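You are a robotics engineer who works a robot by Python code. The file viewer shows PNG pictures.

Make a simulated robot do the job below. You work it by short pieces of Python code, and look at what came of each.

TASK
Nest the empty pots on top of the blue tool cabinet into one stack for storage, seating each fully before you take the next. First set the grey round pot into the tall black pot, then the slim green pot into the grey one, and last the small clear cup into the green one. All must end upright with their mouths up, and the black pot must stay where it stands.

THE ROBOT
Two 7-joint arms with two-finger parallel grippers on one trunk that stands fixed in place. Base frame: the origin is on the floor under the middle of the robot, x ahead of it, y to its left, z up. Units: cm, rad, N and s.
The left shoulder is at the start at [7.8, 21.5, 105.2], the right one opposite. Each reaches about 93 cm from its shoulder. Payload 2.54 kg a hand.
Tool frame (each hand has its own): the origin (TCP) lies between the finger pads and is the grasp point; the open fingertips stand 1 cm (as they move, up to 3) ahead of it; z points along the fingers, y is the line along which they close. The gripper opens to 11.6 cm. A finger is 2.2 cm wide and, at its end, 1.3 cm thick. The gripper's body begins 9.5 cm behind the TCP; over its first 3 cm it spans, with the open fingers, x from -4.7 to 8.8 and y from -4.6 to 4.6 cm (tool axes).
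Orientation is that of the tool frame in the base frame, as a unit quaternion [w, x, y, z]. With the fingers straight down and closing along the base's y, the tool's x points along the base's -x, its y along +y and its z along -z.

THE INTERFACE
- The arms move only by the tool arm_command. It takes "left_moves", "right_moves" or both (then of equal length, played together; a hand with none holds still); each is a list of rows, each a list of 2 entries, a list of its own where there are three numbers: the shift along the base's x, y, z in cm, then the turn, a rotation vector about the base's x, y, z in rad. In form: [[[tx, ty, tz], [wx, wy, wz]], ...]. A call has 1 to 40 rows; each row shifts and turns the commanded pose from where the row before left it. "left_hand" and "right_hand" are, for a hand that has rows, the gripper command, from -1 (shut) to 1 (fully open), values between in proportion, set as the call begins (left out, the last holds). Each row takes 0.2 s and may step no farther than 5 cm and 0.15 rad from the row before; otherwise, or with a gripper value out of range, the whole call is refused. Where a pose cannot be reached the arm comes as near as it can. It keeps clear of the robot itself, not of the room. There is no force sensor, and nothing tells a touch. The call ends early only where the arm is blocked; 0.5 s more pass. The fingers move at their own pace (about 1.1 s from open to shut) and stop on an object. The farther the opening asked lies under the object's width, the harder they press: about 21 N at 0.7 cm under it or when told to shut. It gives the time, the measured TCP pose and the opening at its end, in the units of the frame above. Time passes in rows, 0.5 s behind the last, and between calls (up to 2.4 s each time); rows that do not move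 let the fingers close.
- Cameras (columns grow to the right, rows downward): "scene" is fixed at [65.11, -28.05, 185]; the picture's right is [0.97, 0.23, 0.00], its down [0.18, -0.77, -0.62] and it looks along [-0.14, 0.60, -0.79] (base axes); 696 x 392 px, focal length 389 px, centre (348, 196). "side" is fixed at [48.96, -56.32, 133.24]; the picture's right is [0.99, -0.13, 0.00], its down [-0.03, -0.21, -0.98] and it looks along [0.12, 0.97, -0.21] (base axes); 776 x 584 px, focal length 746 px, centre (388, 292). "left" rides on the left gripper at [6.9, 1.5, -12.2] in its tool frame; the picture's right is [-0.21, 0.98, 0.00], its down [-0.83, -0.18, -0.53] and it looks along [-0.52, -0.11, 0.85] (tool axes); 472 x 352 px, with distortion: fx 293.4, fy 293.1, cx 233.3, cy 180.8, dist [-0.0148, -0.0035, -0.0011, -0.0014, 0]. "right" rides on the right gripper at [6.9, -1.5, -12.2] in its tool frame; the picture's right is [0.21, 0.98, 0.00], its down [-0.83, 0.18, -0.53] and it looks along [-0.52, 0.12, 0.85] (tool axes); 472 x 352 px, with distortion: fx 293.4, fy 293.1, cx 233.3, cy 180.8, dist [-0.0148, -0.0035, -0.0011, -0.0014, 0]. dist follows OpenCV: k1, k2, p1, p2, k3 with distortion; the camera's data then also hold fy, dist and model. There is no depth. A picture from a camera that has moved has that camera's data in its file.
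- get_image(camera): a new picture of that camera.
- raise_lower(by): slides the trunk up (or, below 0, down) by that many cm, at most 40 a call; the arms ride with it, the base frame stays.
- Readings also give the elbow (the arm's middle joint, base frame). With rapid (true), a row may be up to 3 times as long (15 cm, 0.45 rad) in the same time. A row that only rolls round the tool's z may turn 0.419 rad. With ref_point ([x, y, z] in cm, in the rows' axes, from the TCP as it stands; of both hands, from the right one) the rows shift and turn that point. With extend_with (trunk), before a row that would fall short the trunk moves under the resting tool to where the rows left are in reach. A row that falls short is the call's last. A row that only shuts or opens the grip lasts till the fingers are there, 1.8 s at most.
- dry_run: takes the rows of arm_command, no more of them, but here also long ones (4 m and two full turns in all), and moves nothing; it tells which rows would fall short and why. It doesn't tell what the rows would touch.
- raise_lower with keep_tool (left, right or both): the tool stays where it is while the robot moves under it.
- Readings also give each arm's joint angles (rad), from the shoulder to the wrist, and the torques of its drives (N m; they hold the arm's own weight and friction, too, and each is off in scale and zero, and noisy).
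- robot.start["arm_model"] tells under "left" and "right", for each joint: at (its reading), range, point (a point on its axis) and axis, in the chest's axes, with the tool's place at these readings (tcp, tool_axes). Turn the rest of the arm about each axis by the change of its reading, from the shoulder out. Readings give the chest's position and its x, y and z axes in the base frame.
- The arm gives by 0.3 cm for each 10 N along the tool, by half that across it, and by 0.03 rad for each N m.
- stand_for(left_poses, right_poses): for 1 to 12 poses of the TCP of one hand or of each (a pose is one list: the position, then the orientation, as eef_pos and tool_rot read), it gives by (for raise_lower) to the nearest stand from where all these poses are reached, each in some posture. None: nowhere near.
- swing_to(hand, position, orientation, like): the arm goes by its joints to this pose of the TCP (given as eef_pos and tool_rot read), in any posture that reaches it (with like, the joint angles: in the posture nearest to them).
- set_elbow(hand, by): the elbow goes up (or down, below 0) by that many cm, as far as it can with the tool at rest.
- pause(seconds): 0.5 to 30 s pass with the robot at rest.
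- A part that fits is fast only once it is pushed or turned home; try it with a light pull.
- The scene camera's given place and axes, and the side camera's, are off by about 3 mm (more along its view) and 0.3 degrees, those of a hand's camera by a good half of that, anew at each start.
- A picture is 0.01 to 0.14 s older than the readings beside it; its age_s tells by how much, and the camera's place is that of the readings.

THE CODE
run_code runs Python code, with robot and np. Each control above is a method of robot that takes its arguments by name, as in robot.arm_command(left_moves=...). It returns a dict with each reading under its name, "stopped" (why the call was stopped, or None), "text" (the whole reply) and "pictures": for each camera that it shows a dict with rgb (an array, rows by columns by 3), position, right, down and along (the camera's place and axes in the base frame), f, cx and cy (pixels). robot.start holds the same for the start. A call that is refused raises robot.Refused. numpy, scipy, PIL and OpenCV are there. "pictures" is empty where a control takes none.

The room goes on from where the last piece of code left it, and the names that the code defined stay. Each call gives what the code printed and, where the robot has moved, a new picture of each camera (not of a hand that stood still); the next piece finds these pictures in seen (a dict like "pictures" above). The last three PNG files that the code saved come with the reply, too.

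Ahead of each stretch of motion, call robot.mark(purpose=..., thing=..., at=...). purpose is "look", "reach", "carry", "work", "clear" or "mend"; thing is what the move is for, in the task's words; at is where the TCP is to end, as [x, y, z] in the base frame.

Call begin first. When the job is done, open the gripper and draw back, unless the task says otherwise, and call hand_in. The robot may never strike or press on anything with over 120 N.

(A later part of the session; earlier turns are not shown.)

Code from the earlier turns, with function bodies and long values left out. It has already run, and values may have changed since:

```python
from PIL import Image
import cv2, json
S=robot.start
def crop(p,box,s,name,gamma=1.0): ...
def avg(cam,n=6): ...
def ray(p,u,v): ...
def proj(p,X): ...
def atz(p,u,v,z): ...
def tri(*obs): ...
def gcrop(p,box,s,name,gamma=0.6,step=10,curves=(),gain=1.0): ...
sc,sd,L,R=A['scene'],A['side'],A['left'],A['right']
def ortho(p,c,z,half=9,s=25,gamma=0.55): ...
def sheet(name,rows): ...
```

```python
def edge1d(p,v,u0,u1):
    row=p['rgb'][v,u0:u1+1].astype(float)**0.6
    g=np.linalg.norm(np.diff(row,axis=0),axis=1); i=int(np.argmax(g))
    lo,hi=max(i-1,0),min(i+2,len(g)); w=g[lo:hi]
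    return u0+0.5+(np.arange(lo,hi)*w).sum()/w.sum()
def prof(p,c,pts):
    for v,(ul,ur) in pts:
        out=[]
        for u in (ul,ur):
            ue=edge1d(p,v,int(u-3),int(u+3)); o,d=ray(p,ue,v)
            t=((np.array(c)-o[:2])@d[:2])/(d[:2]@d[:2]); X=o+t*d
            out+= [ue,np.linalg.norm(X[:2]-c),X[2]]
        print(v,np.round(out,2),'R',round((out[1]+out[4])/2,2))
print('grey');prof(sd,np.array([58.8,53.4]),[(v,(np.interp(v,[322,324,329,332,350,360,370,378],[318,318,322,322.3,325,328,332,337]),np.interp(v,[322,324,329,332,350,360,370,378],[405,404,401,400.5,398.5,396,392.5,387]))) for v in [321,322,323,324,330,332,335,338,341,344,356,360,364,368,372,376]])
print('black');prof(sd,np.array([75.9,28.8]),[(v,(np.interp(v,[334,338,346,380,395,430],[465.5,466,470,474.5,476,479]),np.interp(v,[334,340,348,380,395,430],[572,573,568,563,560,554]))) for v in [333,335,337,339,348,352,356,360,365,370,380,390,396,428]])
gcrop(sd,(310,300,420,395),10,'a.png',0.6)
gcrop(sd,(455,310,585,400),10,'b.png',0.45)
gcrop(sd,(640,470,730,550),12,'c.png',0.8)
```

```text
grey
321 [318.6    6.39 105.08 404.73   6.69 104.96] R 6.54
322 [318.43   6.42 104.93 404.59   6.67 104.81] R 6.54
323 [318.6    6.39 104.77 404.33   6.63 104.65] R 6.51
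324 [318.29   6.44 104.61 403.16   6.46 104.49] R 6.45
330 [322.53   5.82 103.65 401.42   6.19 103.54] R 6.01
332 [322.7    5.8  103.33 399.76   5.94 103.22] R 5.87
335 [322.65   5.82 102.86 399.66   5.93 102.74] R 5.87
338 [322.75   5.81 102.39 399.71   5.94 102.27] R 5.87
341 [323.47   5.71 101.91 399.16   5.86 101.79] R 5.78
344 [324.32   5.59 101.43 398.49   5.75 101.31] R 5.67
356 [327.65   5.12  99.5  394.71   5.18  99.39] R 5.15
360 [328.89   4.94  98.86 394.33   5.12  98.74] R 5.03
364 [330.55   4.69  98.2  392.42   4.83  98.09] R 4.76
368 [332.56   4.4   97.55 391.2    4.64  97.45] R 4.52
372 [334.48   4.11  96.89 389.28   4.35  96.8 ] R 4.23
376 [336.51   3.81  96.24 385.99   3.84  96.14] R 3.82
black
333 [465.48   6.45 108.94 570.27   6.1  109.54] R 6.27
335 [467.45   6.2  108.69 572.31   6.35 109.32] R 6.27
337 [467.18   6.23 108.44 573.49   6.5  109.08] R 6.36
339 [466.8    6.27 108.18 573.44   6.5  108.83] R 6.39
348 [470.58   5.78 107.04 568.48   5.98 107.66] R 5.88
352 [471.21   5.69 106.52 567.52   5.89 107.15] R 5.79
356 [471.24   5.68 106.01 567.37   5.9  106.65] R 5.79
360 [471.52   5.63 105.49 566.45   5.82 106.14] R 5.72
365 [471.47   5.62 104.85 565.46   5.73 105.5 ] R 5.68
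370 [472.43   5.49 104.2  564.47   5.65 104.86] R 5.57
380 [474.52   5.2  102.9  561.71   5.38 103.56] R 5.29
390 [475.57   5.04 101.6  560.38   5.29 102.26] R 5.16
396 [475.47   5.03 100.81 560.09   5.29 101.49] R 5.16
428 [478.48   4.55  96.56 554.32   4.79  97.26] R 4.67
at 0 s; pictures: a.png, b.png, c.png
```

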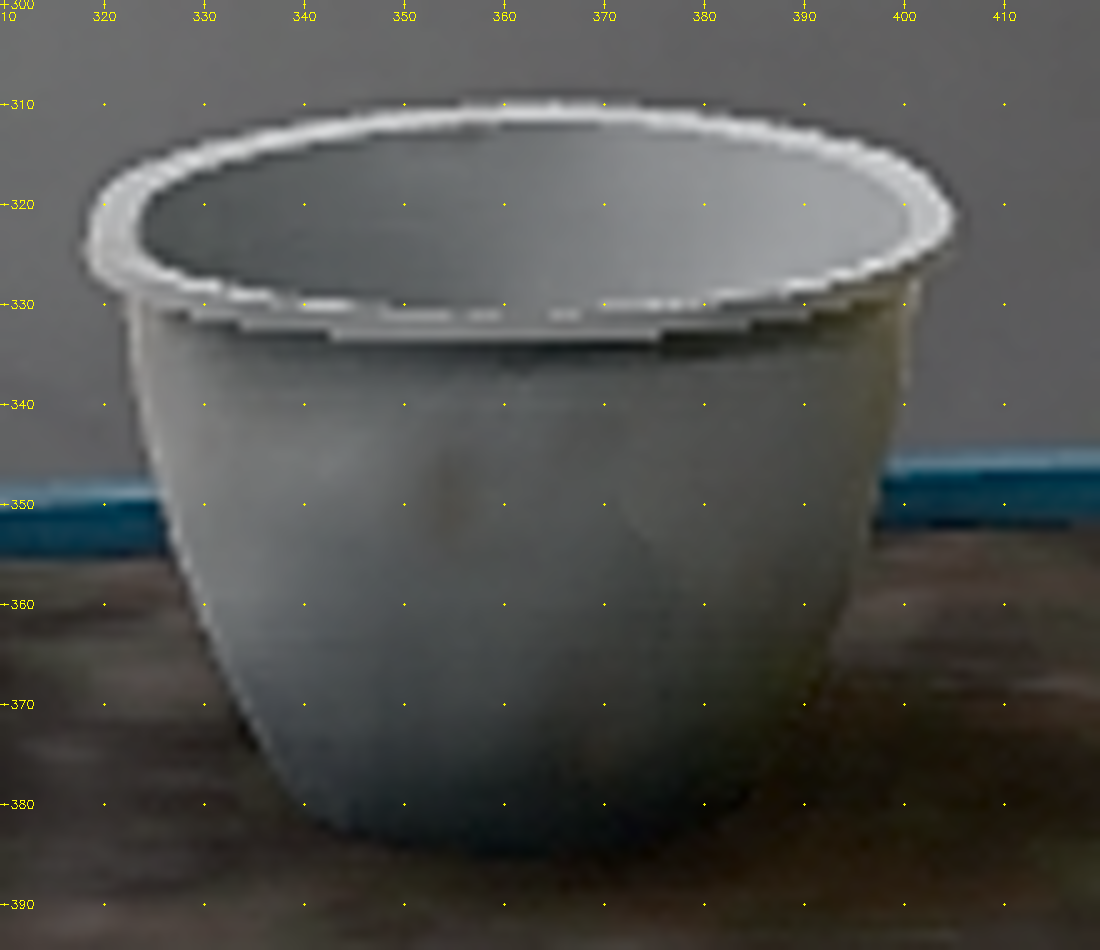

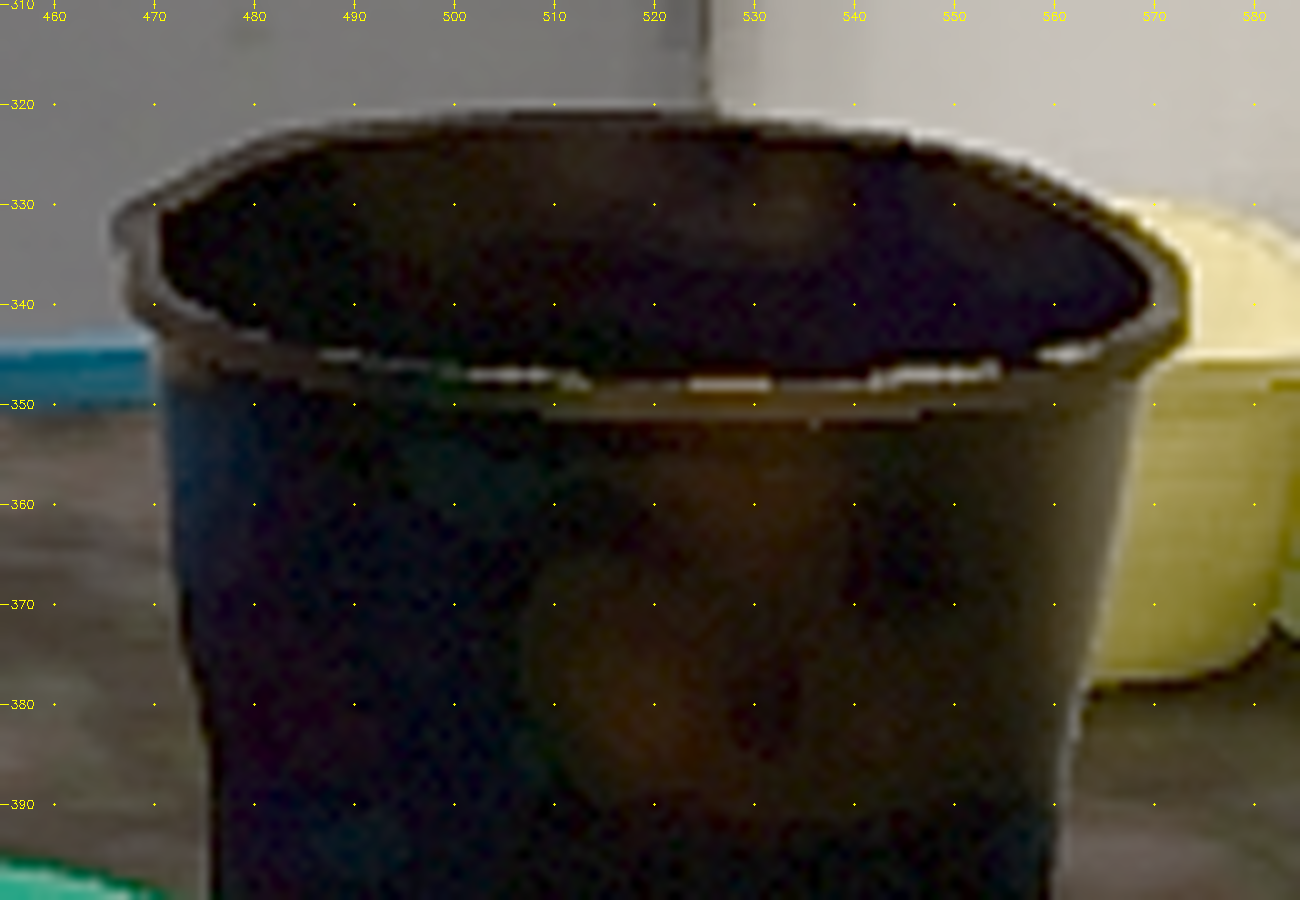

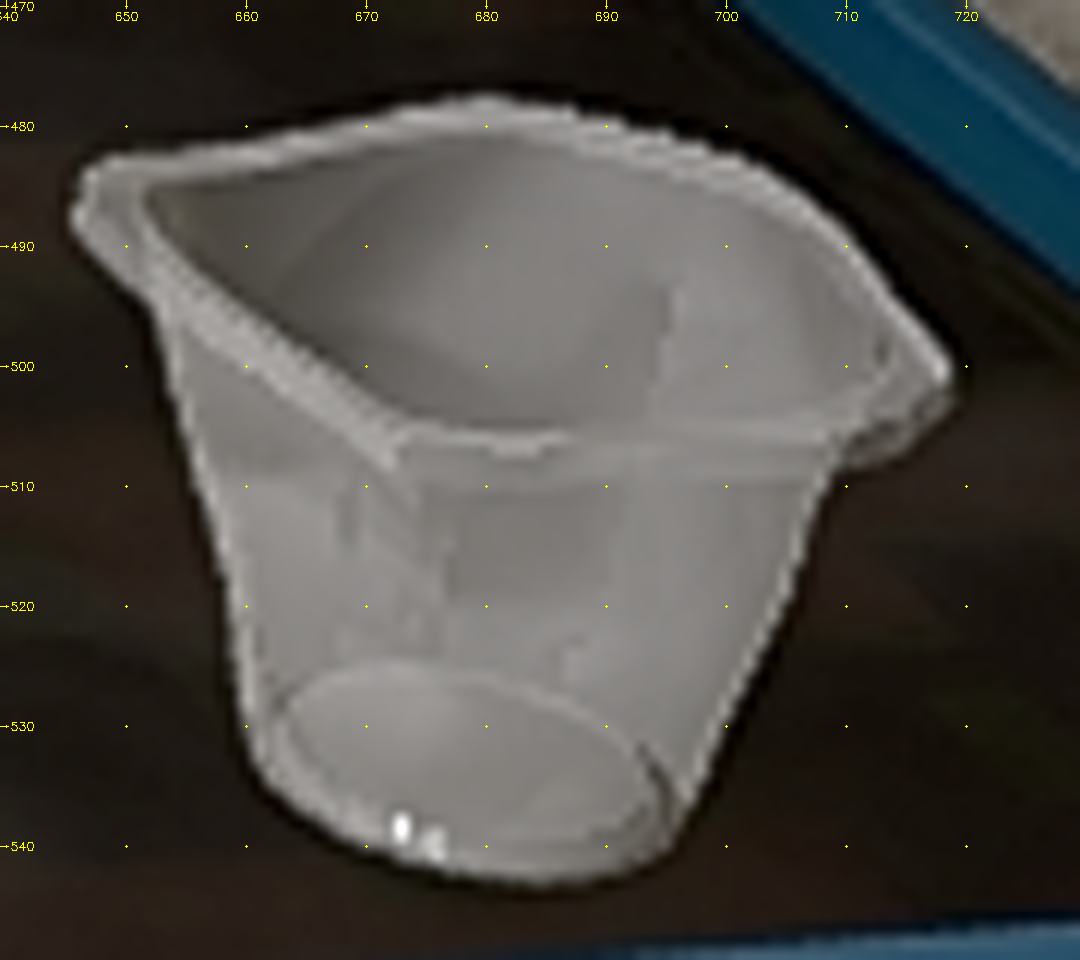

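```python
from scipy.spatial.transform import Rotation as Rot
from scipy.interpolate import CubicSpline, PchipInterpolator
D=np.deg2rad
def q2R(q): return Rot.from_quat([q[1],q[2],q[3],q[0]])
def R2q(r): x,y,z,w=r.as_quat(); return [w,x,y,z]
Rdown=Rot.from_matrix(np.array([[1,0,0],[0,-1,0],[0,0,-1.]]))
def ori(az,p,lean=0,spin=0):
    # az: heading, p: fingers pitched forward, lean: about horizontal heading axis, spin: about the tool
    return Rot.from_euler('z',D(az))*Rot.from_euler('x',D(lean))*Rot.from_euler('y',-D(p))*Rot.from_euler('z',D(spin))*Rdown
state={'r':S}
def cur():
    r=state['r']; return np.array(r['left_eef_pos'],float),q2R(r['left_tool_rot'])
def rows_from(poses,start=None):
    p0,r0=start or cur(); rows=[]
    for p,r in poses:
        rows.append([(np.array(p)-p0).tolist(),(r*r0.inv()).as_rotvec().tolist()]); p0,r0=np.array(p),r
    return rows
def ease(n,a=0.25):
    t=(np.arange(n)+.5)/n; v=np.minimum(1,np.minimum(t,1-t)/a+0.12); s=np.cumsum(v); return s/s[-1]
def stats(rows): return len(rows),round(max(np.linalg.norm(r[0]) for r in rows),2),round(max(np.linalg.norm(r[1]) for r in rows),3)
def go(rows,hand=None):
    kw={} if hand is None else {'left_hand':hand}
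    r=robot.arm_command(left_moves=rows,**kw); state['r']=r
    print('stopped',r['stopped'],'pos',r['left_eef_pos'],'rot',r['left_tool_rot'],'open',r['left_opening'],'\n j',r['left_joint angles'],'tq',r['left_joint torques'],'elbow',r['left_elbow'],'chest',r.get('chest position'))
    return r
def g2c(w): return w/11.6*2-1
AZ,PT,LN=25,40,-3
Rg=ori(AZ,PT,LN); print(Rg.as_matrix().round(3))
cg=np.array([58.9,53.4,104.9]); e1=np.array([np.cos(D(AZ)),np.sin(D(AZ)),0]); e2=np.array([-e1[1],e1[0],0])
corner=cg+6.1*e2-0.15*e1+[0,0,-1.5]
tcp_g=corner-Rg.apply([-1.1,0,3.0]); print('tcp',tcp_g)
pre_g=tcp_g+[0,0,4.5]-3*e1
p0,r0=cur()
n=32;s=ease(n,0.15)
poses=[(p0+(pre_g-p0)*si+np.array([0,0,4*np.sin(np.pi*si)]),ori(AZ,PT*si,LN*si,-205*(1-si))) for si in s]
rows=rows_from(poses);print(stats(rows))
print(robot.dry_run(left_moves=rows)['text'])
cb=np.array([76.0,28.8,109.0])
more=[(tcp_g,Rg),(tcp_g+[0,0,15],Rg),(tcp_g+(cb-cg)*[1,1,0]+[0,0,15],Rg),(tcp_g+(cb-cg)*[1,1,0]+[0,0,5],Rg)]
print(robot.dry_run(left_moves=rows_from(poses+more))['text'])
```

```text
[[ 0.68   0.422  0.6  ]
 [ 0.354 -0.905  0.235]
 [ 0.642  0.052 -0.765]]
tcp [ 55.13562204  58.54878631 106.40108118]
(32, np.float64(1.86), np.float64(0.13))
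every row is in reach
every row is in reach
at 0 s; pictures: scene, side
```

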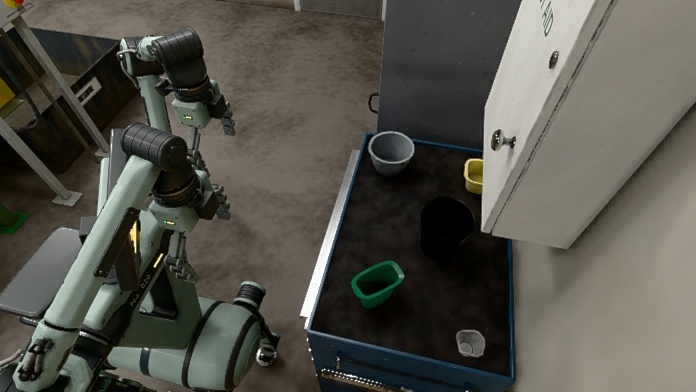

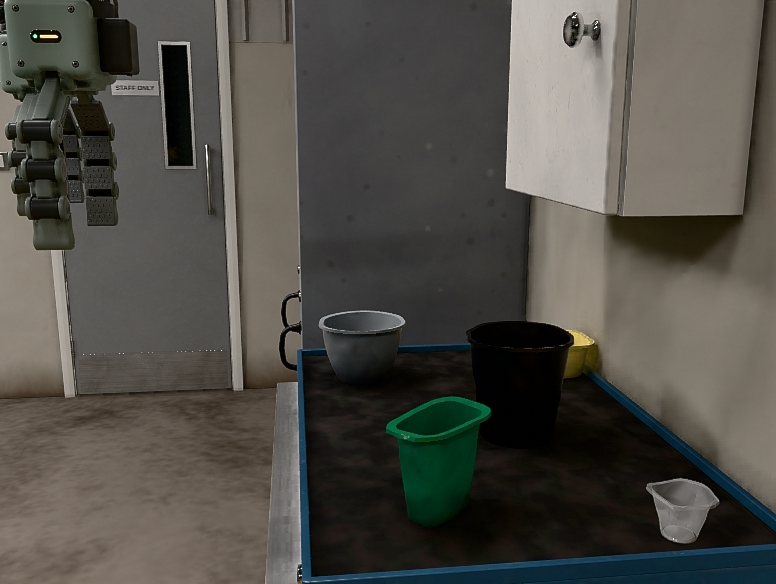

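```python
robot.mark(purpose='reach',thing='grey round pot',at=tcp_g.round(1).tolist())
r=go(rows,g2c(3.6)); print(pre_g, R2q(Rg))
```

```text
stopped None pos [52.29, 57.37, 110.96] rot [-0.05, 0.916, 0.212, 0.337] open 3.6 
 j [0.237, 2.272, -0.206, 1.676, -1.147, 0.929, 0.492] tq [6.15, 13.66, 11.3, -4.68, -0.41, -1.54, 0.04] elbow [4.54, 48.22, 127.2] chest [4.76, -0.0, 105.22]
[ 52.41669867  57.28093153 110.90108118] [np.float64(-0.049986133093246767), np.float64(0.9151659840021702), np.float64(0.21205783324828076), np.float64(0.33912252001565507)]
at 7 s; pictures: scene, left, side
```

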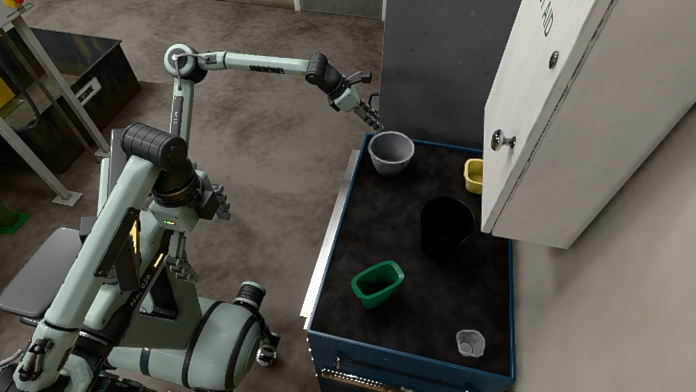

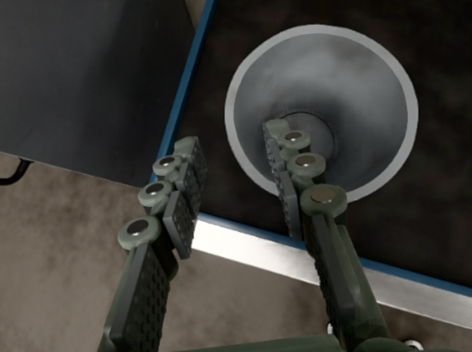

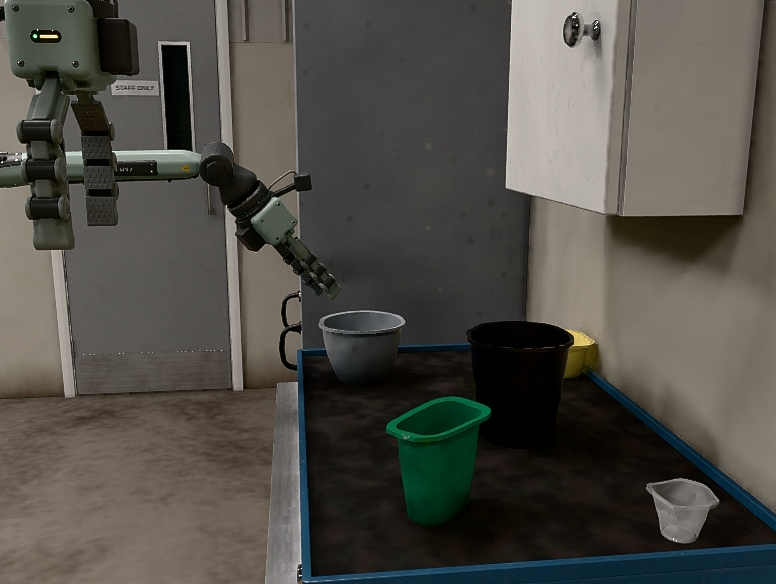

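```python
B={c:avg(c,4) for c in ['scene','side','left']}
def circ(c,R,n=120):
    t=np.linspace(0,2*np.pi,n,endpoint=False); return np.c_[c[0]+R*np.cos(t),c[1]+R*np.sin(t),np.full(n,c[2])]
def pads(w,tip,pose=None):
    p,r=pose or cur(); out=[]
    for sy in(-1,1):
        for t in np.linspace(0,1,12):
            out+=[[-1.1+2.2*t,sy*w/2,tip],[-1.1,sy*w/2,tip-2.2*t],[1.1,sy*w/2,tip-2.2*t]]
    return p+r.apply(np.array(out))
cv=[(circ(cg,6.55),(255,0,0)),(circ(cg,5.8),(255,0,0)),(pads(3.6,3.0),(0,255,255))]
gcrop(B['left'],(130,10,440,270),4,'a.png',0.6,curves=cv)
gcrop(B['side'],(190,130,420,390),4,'b.png',0.6,curves=cv)
sheet('c.png',[[ortho(B['left'],cg,104.9,half=8,s=40)]])
```

```text
at 7 s; pictures: a.png, b.png, c.png
```

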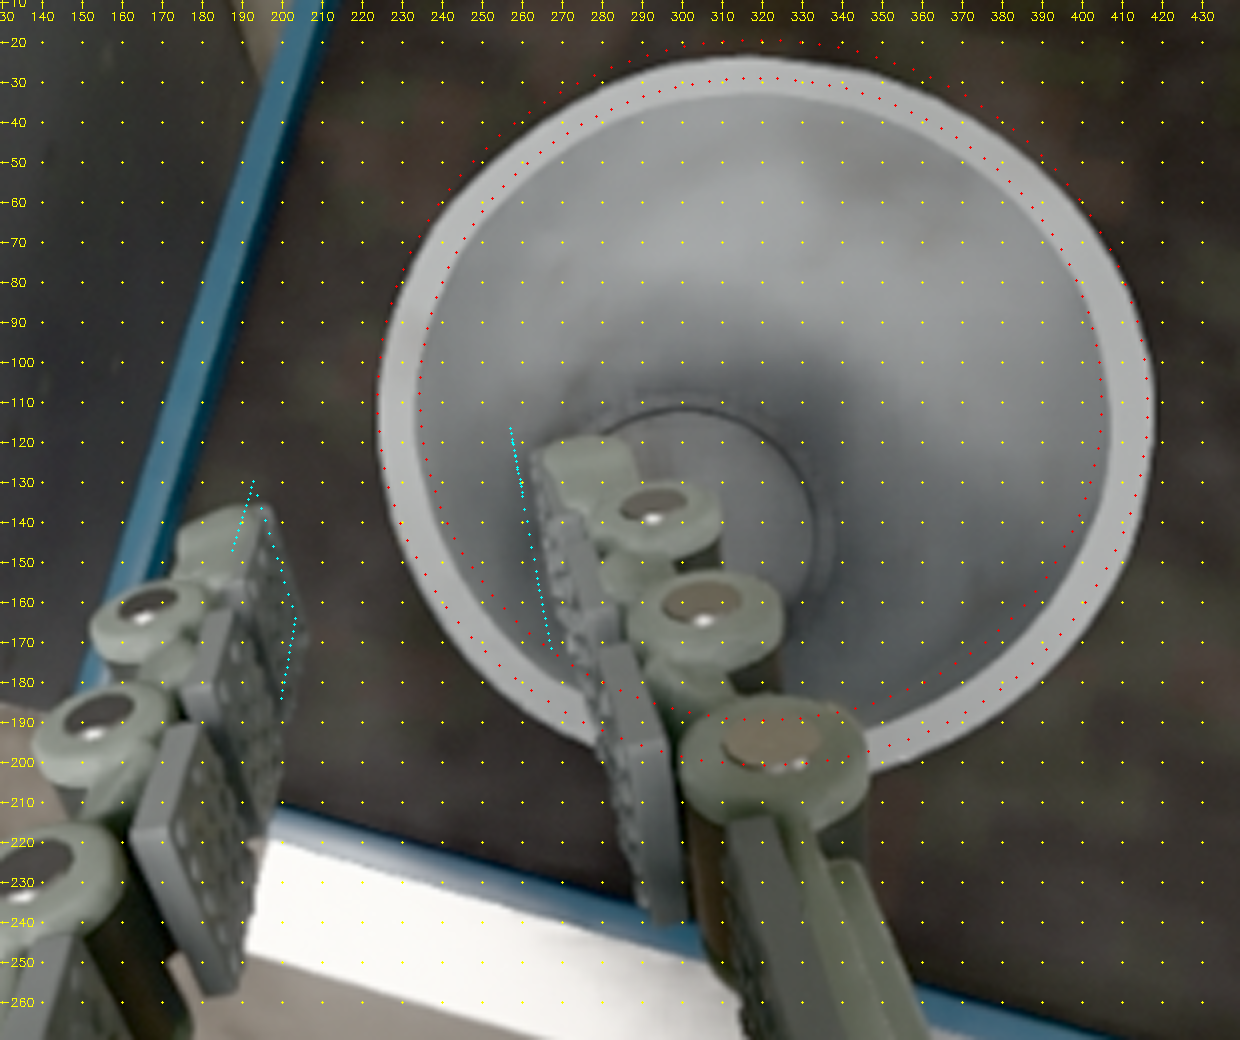

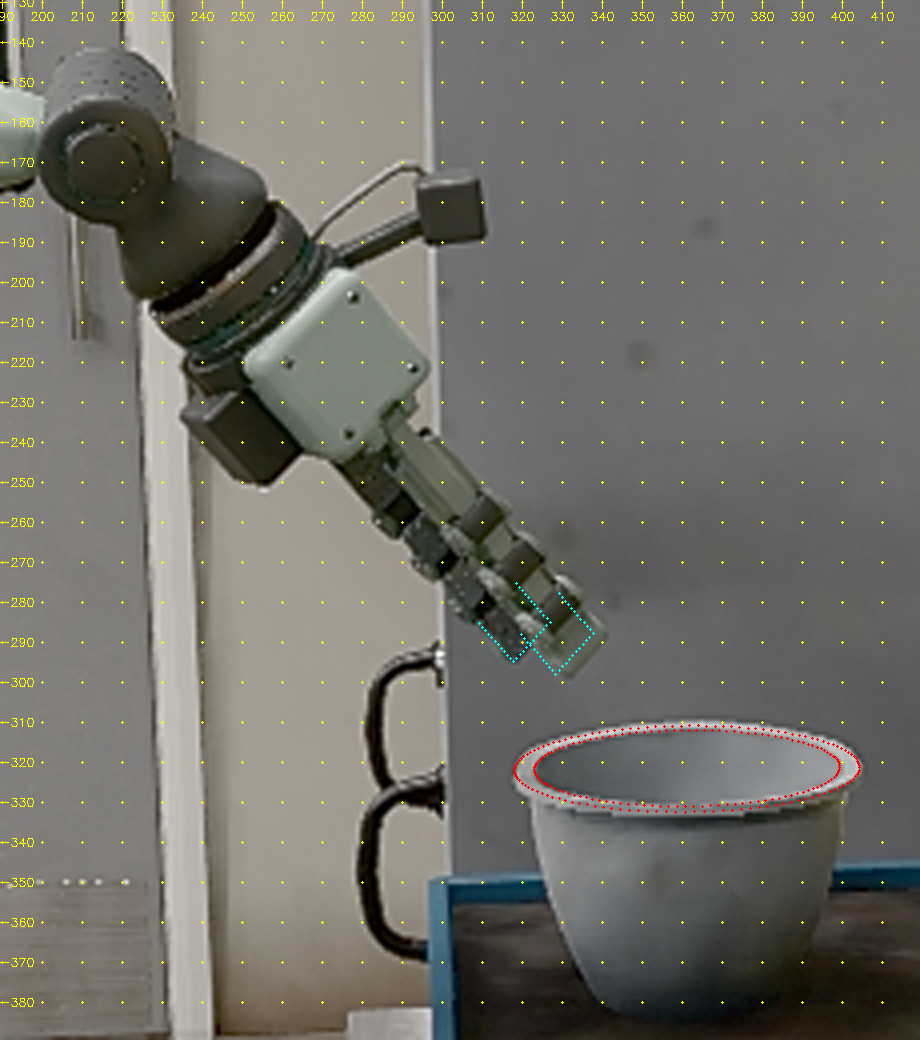

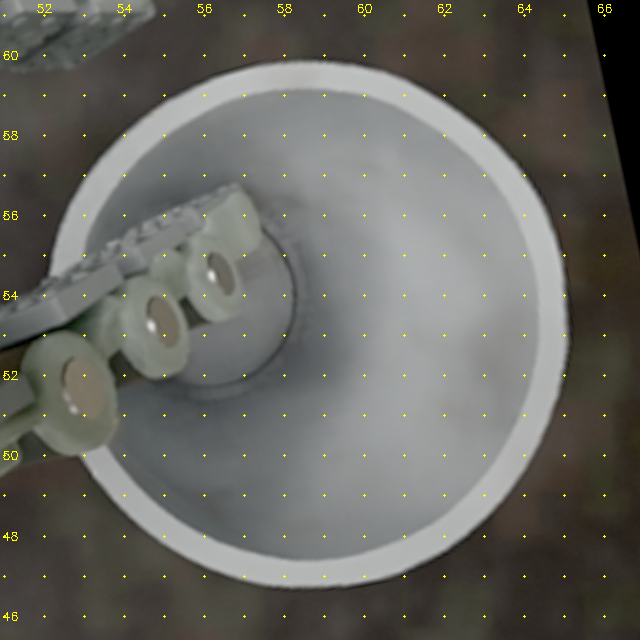

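```python
from scipy.spatial.transform import Slerp
def line(p1,r1,n,start=None,a=0.35):
    p0,r0=start or cur(); sl=Slerp([0,1],Rot.concatenate([r0,r1]))
    return [(p0+(np.array(p1)-p0)*si,sl(min(si,1))) for si in ease(n,a)]
Z=[[0,0,0],[0,0,0]]
tcp_g=tcp_g+[-0.1,-0.05,-0.05]
r=go(rows_from(line(tcp_g,Rg,6)))
r=go([Z],-1)
```

```text
stopped None pos [55.09, 58.35, 106.29] rot [-0.051, 0.914, 0.213, 0.341] open 3.6 
 j [0.126, 2.229, -0.206, 1.665, -1.211, 0.819, 0.532] tq [6.94, 13.32, 11.45, -4.79, -0.43, -1.6, 0.04] elbow [7.26, 49.36, 126.42] chest [4.76, -0.0, 105.22]
stopped None pos [55.09, 58.36, 106.28] rot [-0.051, 0.914, 0.213, 0.341] open 1.1 
 j [0.126, 2.229, -0.208, 1.665, -1.213, 0.819, 0.532] tq [7.0, 14.57, 11.68, -4.66, -0.39, -1.64, 0.06] elbow [6.92, 49.62, 126.36] chest [4.75, -0.0, 105.22]
at 9 s; pictures: scene, left, side
```

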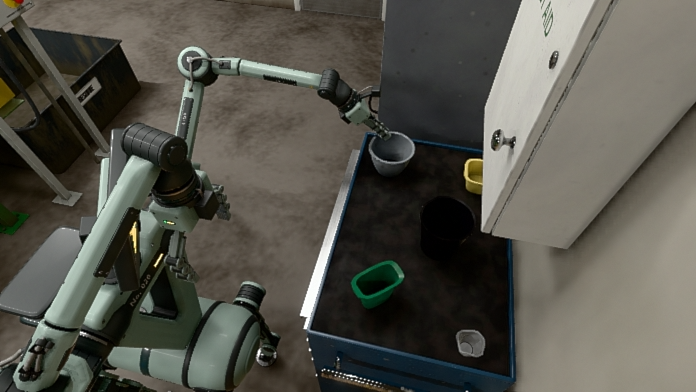

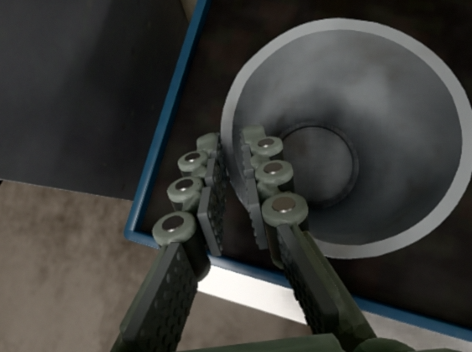

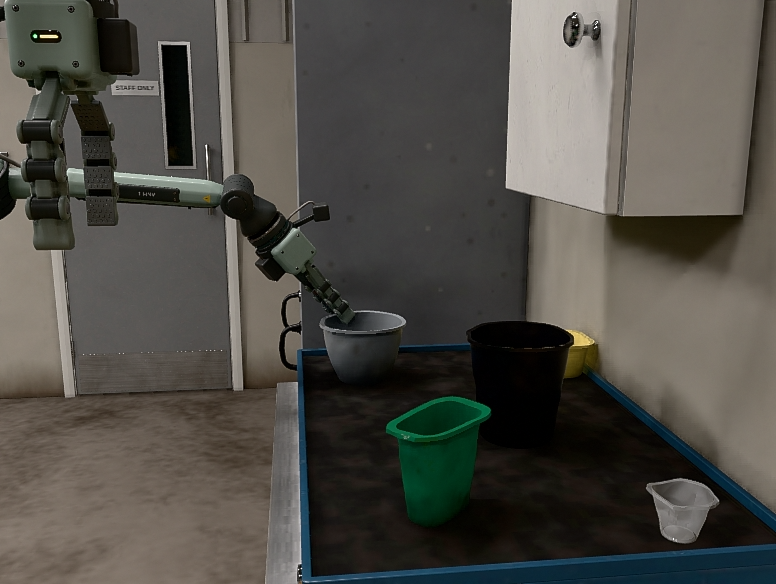

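```python
G0={c:avg(c,3) for c in ['side','left']}; pose_g0=cur()
robot.mark(purpose='carry',thing='grey round pot into the tall black pot',at=[72.2,33.8,112.5])
p0,r0=cur()
r=go(rows_from(line(p0+[0.6,-0.8,6],Rg,6)))
G1={c:avg(c,3) for c in ['side','left','scene']}
dp=cur()[0]-p0
cv=[(circ(cg+dp,6.55),(255,0,0)),(circ(cg+dp+[0,0,-9.2],3.5),(255,0,0))]
gcrop(G1['side'],(290,230,430,390),6,'a.png',0.6,curves=cv)
im=np.stack([G0['left']['rgb'].mean(2),G1['left']['rgb'].mean(2),G1['left']['rgb'].mean(2)],2)
Image.fromarray(cv2.resize((255*(im/255)**.6).astype(np.uint8),None,fx=2.5,fy=2.5)).save('b.png')
```

```text
stopped None pos [55.6, 57.52, 112.35] rot [-0.051, 0.914, 0.213, 0.341] open 1.1 
 j [0.093, 2.276, -0.086, 1.56, -1.117, 0.939, 0.471] tq [6.93, 13.69, 11.47, -5.09, -0.32, -1.65, 0.0] elbow [7.58, 48.45, 127.72] chest [4.75, -0.0, 105.22]
at 11 s; pictures: scene, left, side, a.png, b.png
```

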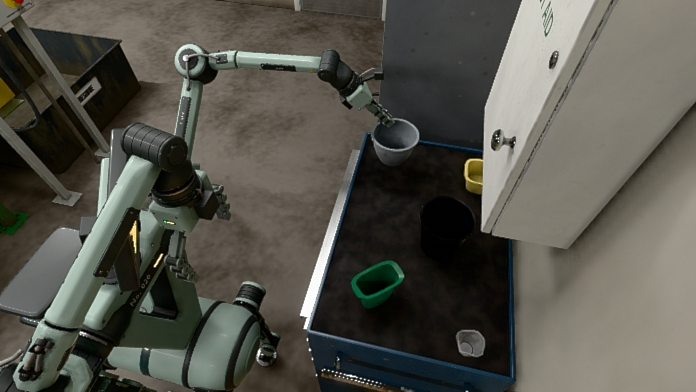

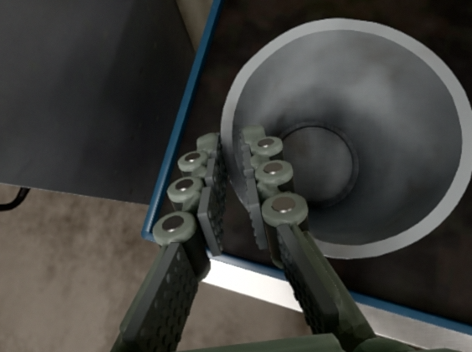

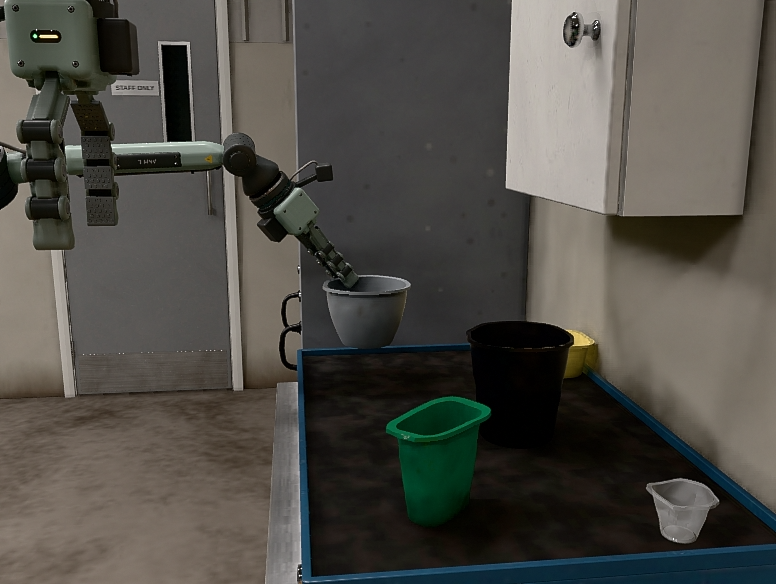

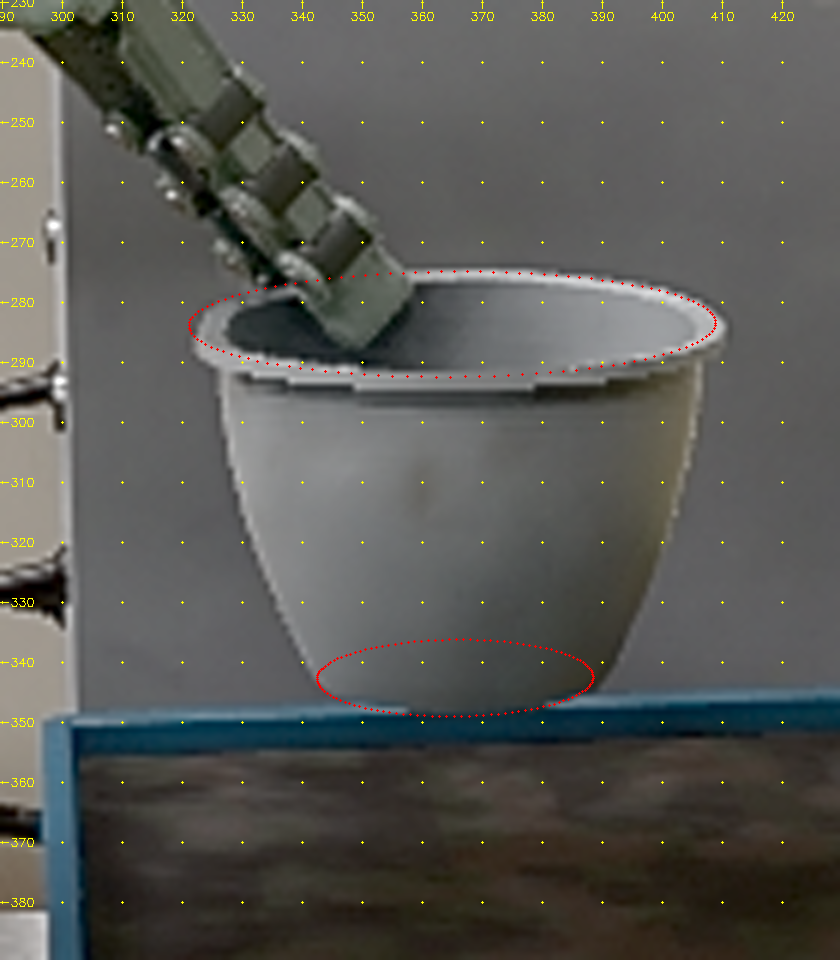

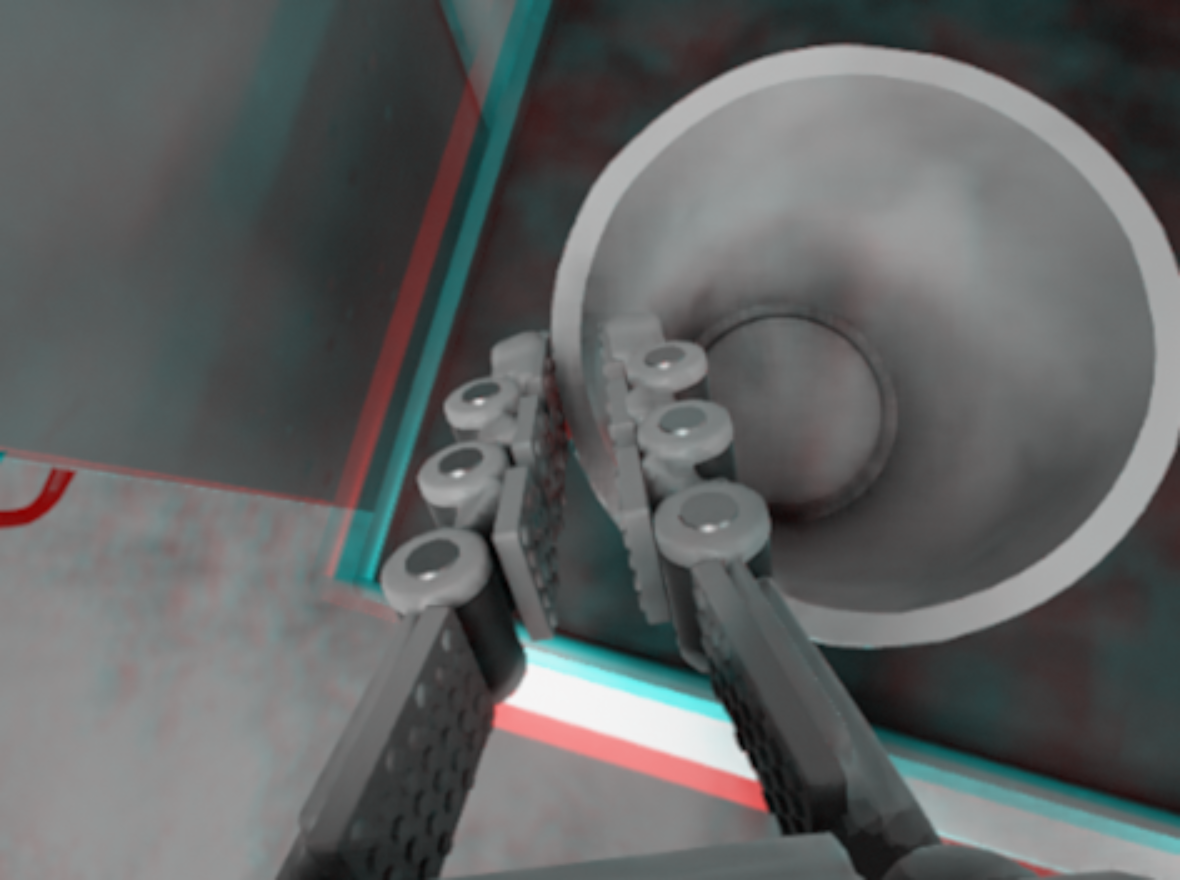

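```python
def curve(pts,r1,n,start=None,a=0.3,rs=(0,1)):
    p0,r0=start or cur(); P=np.array([p0]+[np.array(x,float) for x in pts])
    d=np.r_[0,np.cumsum(np.linalg.norm(np.diff(P,axis=0),axis=1))]; f=PchipInterpolator(d/d[-1],P)
    sl=Slerp([0,1],Rot.concatenate([r0,r1]))
    out=[]
    for si in ease(n,a):
        si=min(si,1); u=np.clip((si-rs[0])/(rs[1]-rs[0]),0,1)
        out.append((f(si),sl(u)))
    return out
off_g=np.array([59.05,53.25,104.9])-pose_g0[0]
over=np.array([cb[0]-off_g[0],cb[1]-off_g[1],121.0])
ps=curve([[59,53,119.5],[65,44,122.3],over],Rg,16)
for p,_ in ps: print(np.round(p+off_g+[0,0,-9.2],1), round(np.linalg.norm((p+off_g-cb)[:2]),1))
rows=rows_from(ps);print(stats(rows))
r=go(rows)
H={c:avg(c,4) for c in ['side','scene']}
c1=cur()[0]+off_g
cv=[(circ(c1,6.55),(255,0,0)),(circ(c1+[0,0,-9.2],3.5),(255,0,0)),(circ(cb,6.45),(0,255,255))]
gcrop(H['side'],(440,200,600,370),6,'a.png',0.6,curves=cv)
gcrop(H['scene'],(400,150,510,265),8,'b.png',0.5,curves=cv)
```

```text
[ 59.7  52.2 102.4] 28.5
[ 60.1  51.7 103.5] 27.9
[ 60.7  51.  105.1] 26.9
[ 61.5  49.8 107. ] 25.5
[ 62.6  48.3 108.6] 23.7
[ 63.8  46.6 109.6] 21.6
[ 65.2  44.5 110.6] 19.1
[ 66.7  42.3 111.3] 16.4
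[ 68.2  40.  111.7] 13.6
[ 69.7  37.8 111.7] 11.0
[ 71.2  35.6 111.7] 8.4
[ 72.7  33.5 111.5] 5.7
[ 74.   31.6 111.2] 3.5
[ 75.   30.2 110.9] 1.8
[ 75.7  29.3 110.6] 0.6
[ 76.   28.8 110.4] 0.0
(16, np.float64(2.81), np.float64(0.0))
stopped None pos [72.08, 33.96, 120.93] rot [-0.047, 0.916, 0.211, 0.339] open 1.1 
 j [-0.693, 2.552, 0.995, 1.101, -1.408, 1.354, 0.827] tq [14.46, 4.24, 9.3, -4.02, -0.66, -1.44, 0.04] elbow [28.09, 39.49, 127.49] chest [4.75, -0.0, 105.26]
at 15 s; pictures: scene, left, side, a.png, b.png
```

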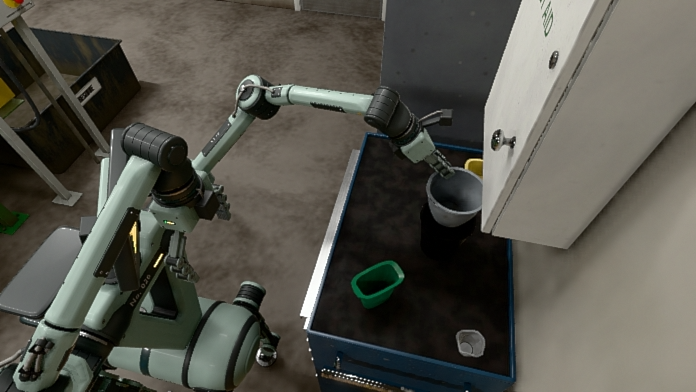

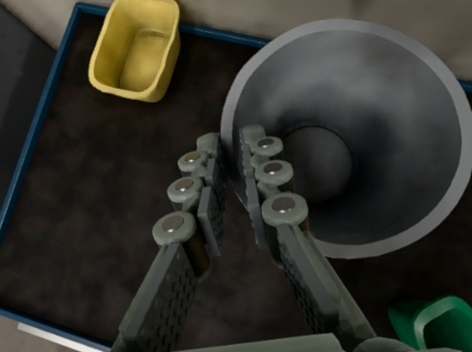

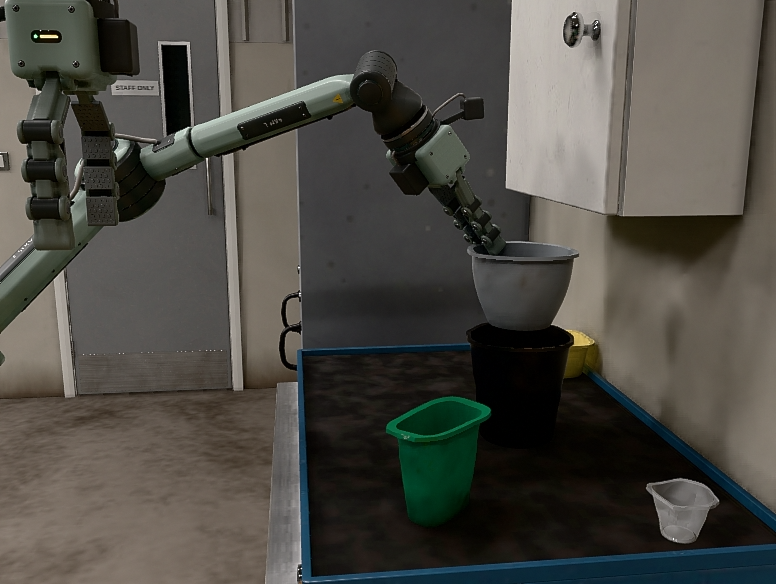

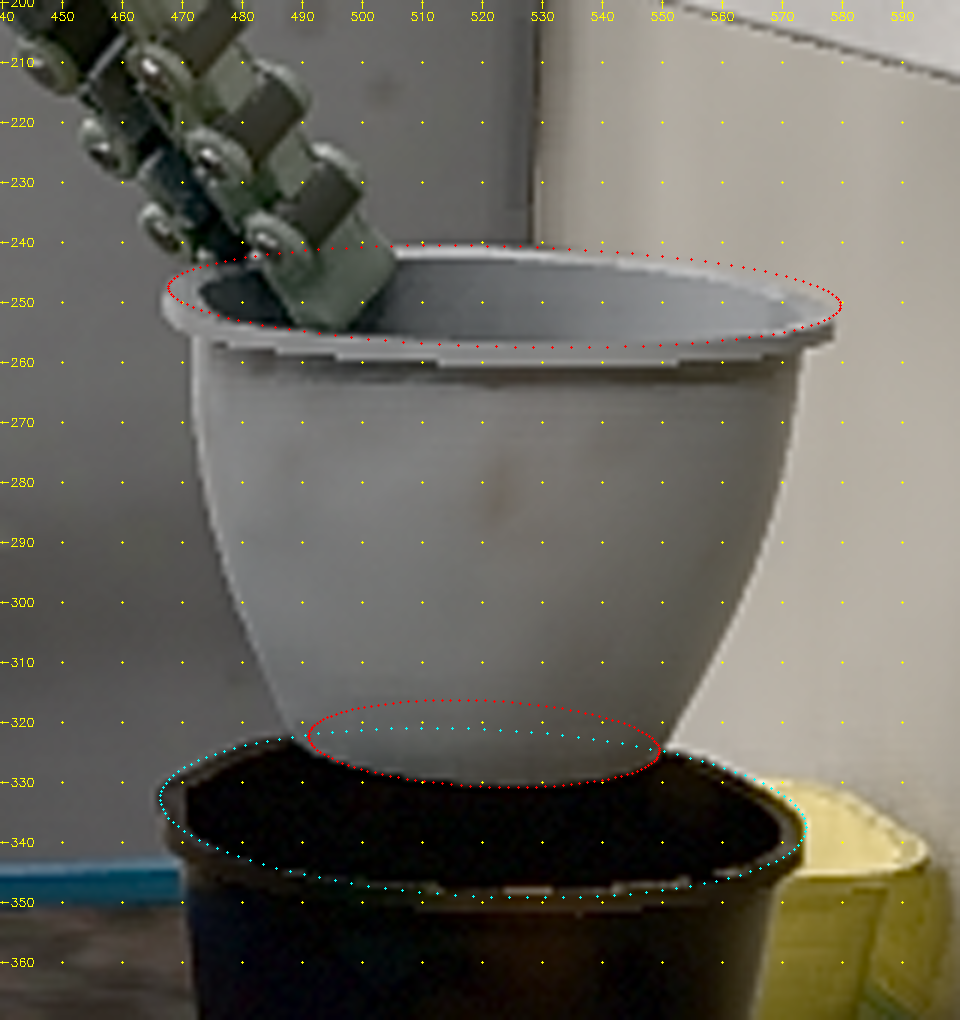

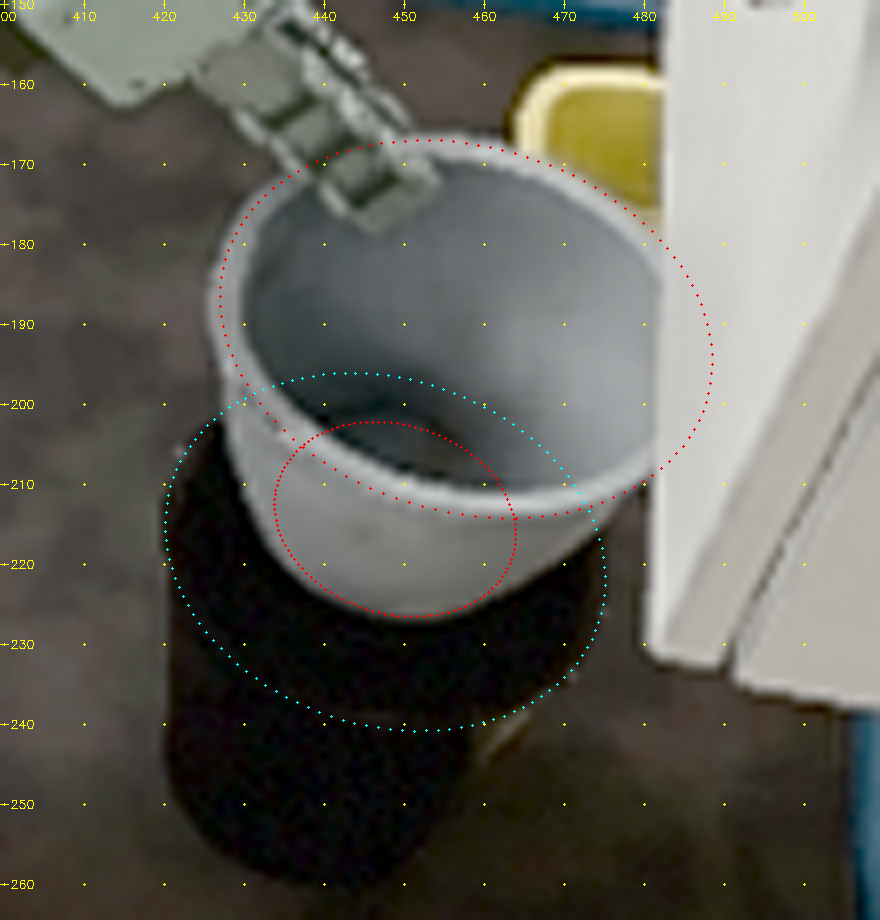

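```python
def gray(p): return p['rgb'].astype(np.float32).mean(2)
def shift(p,q,box):
    a=gray(p)[box[1]:box[3],box[0]:box[2]];b=gray(q)[box[1]:box[3],box[0]:box[2]]
    W=np.eye(2,3,dtype=np.float32)
    try:
        cc,W=cv2.findTransformECC(a,b,W,cv2.MOTION_TRANSLATION,(3,100,1e-5),None,3); return np.round(W[:,2],2),round(cc,3)
    except Exception as e: return None
Hl=avg('left',3)
def check():
    l=avg('left',2); s=avg('side',3)
    print(' in hand: top',shift(Hl,l,(310,22,370,45)),'bottom',shift(Hl,l,(310,230,370,255)),'floor',shift(Hl,l,(325,130,370,210)),' black side',shift(H['side'],s,(548,365,575,400)))
    return l,s
p0,_=cur()
tgt=np.array([p0[0]+0.05,p0[1]-0.15,112.8-off_g[2]])
r=go(rows_from(line(tgt,Rg,8)))
l,s=check()
c1=cur()[0]+off_g
cv=[(circ(c1,6.55),(255,0,0)),(circ(cb,6.45),(0,255,255))]
gcrop(s,(450,270,590,370),8,'a.png',0.5,curves=cv)
gcrop(avg('scene',4),(400,160,510,265),8,'b.png',0.5,curves=cv)
```

```text
stopped None pos [72.07, 33.99, 114.18] rot [-0.048, 0.917, 0.21, 0.335] open 1.1 
 j [-0.724, 2.473, 0.953, 1.29, -1.478, 1.264, 0.955] tq [14.51, 4.68, 11.1, -4.24, -0.72, -1.13, -0.04] elbow [27.3, 41.92, 125.8] chest [4.75, 0.01, 105.31]
 in hand: top (array([ 2.08, -0.11], dtype=float32), 0.973) bottom (array([ 0.13, -0.12], dtype=float32), 0.995) floor (array([-0.15, -0.03], dtype=float32), 0.996)  black side (array([-0.05, -0.01], dtype=float32), 1.0)
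at 17 s; pictures: scene, left, side, a.png, b.png
```

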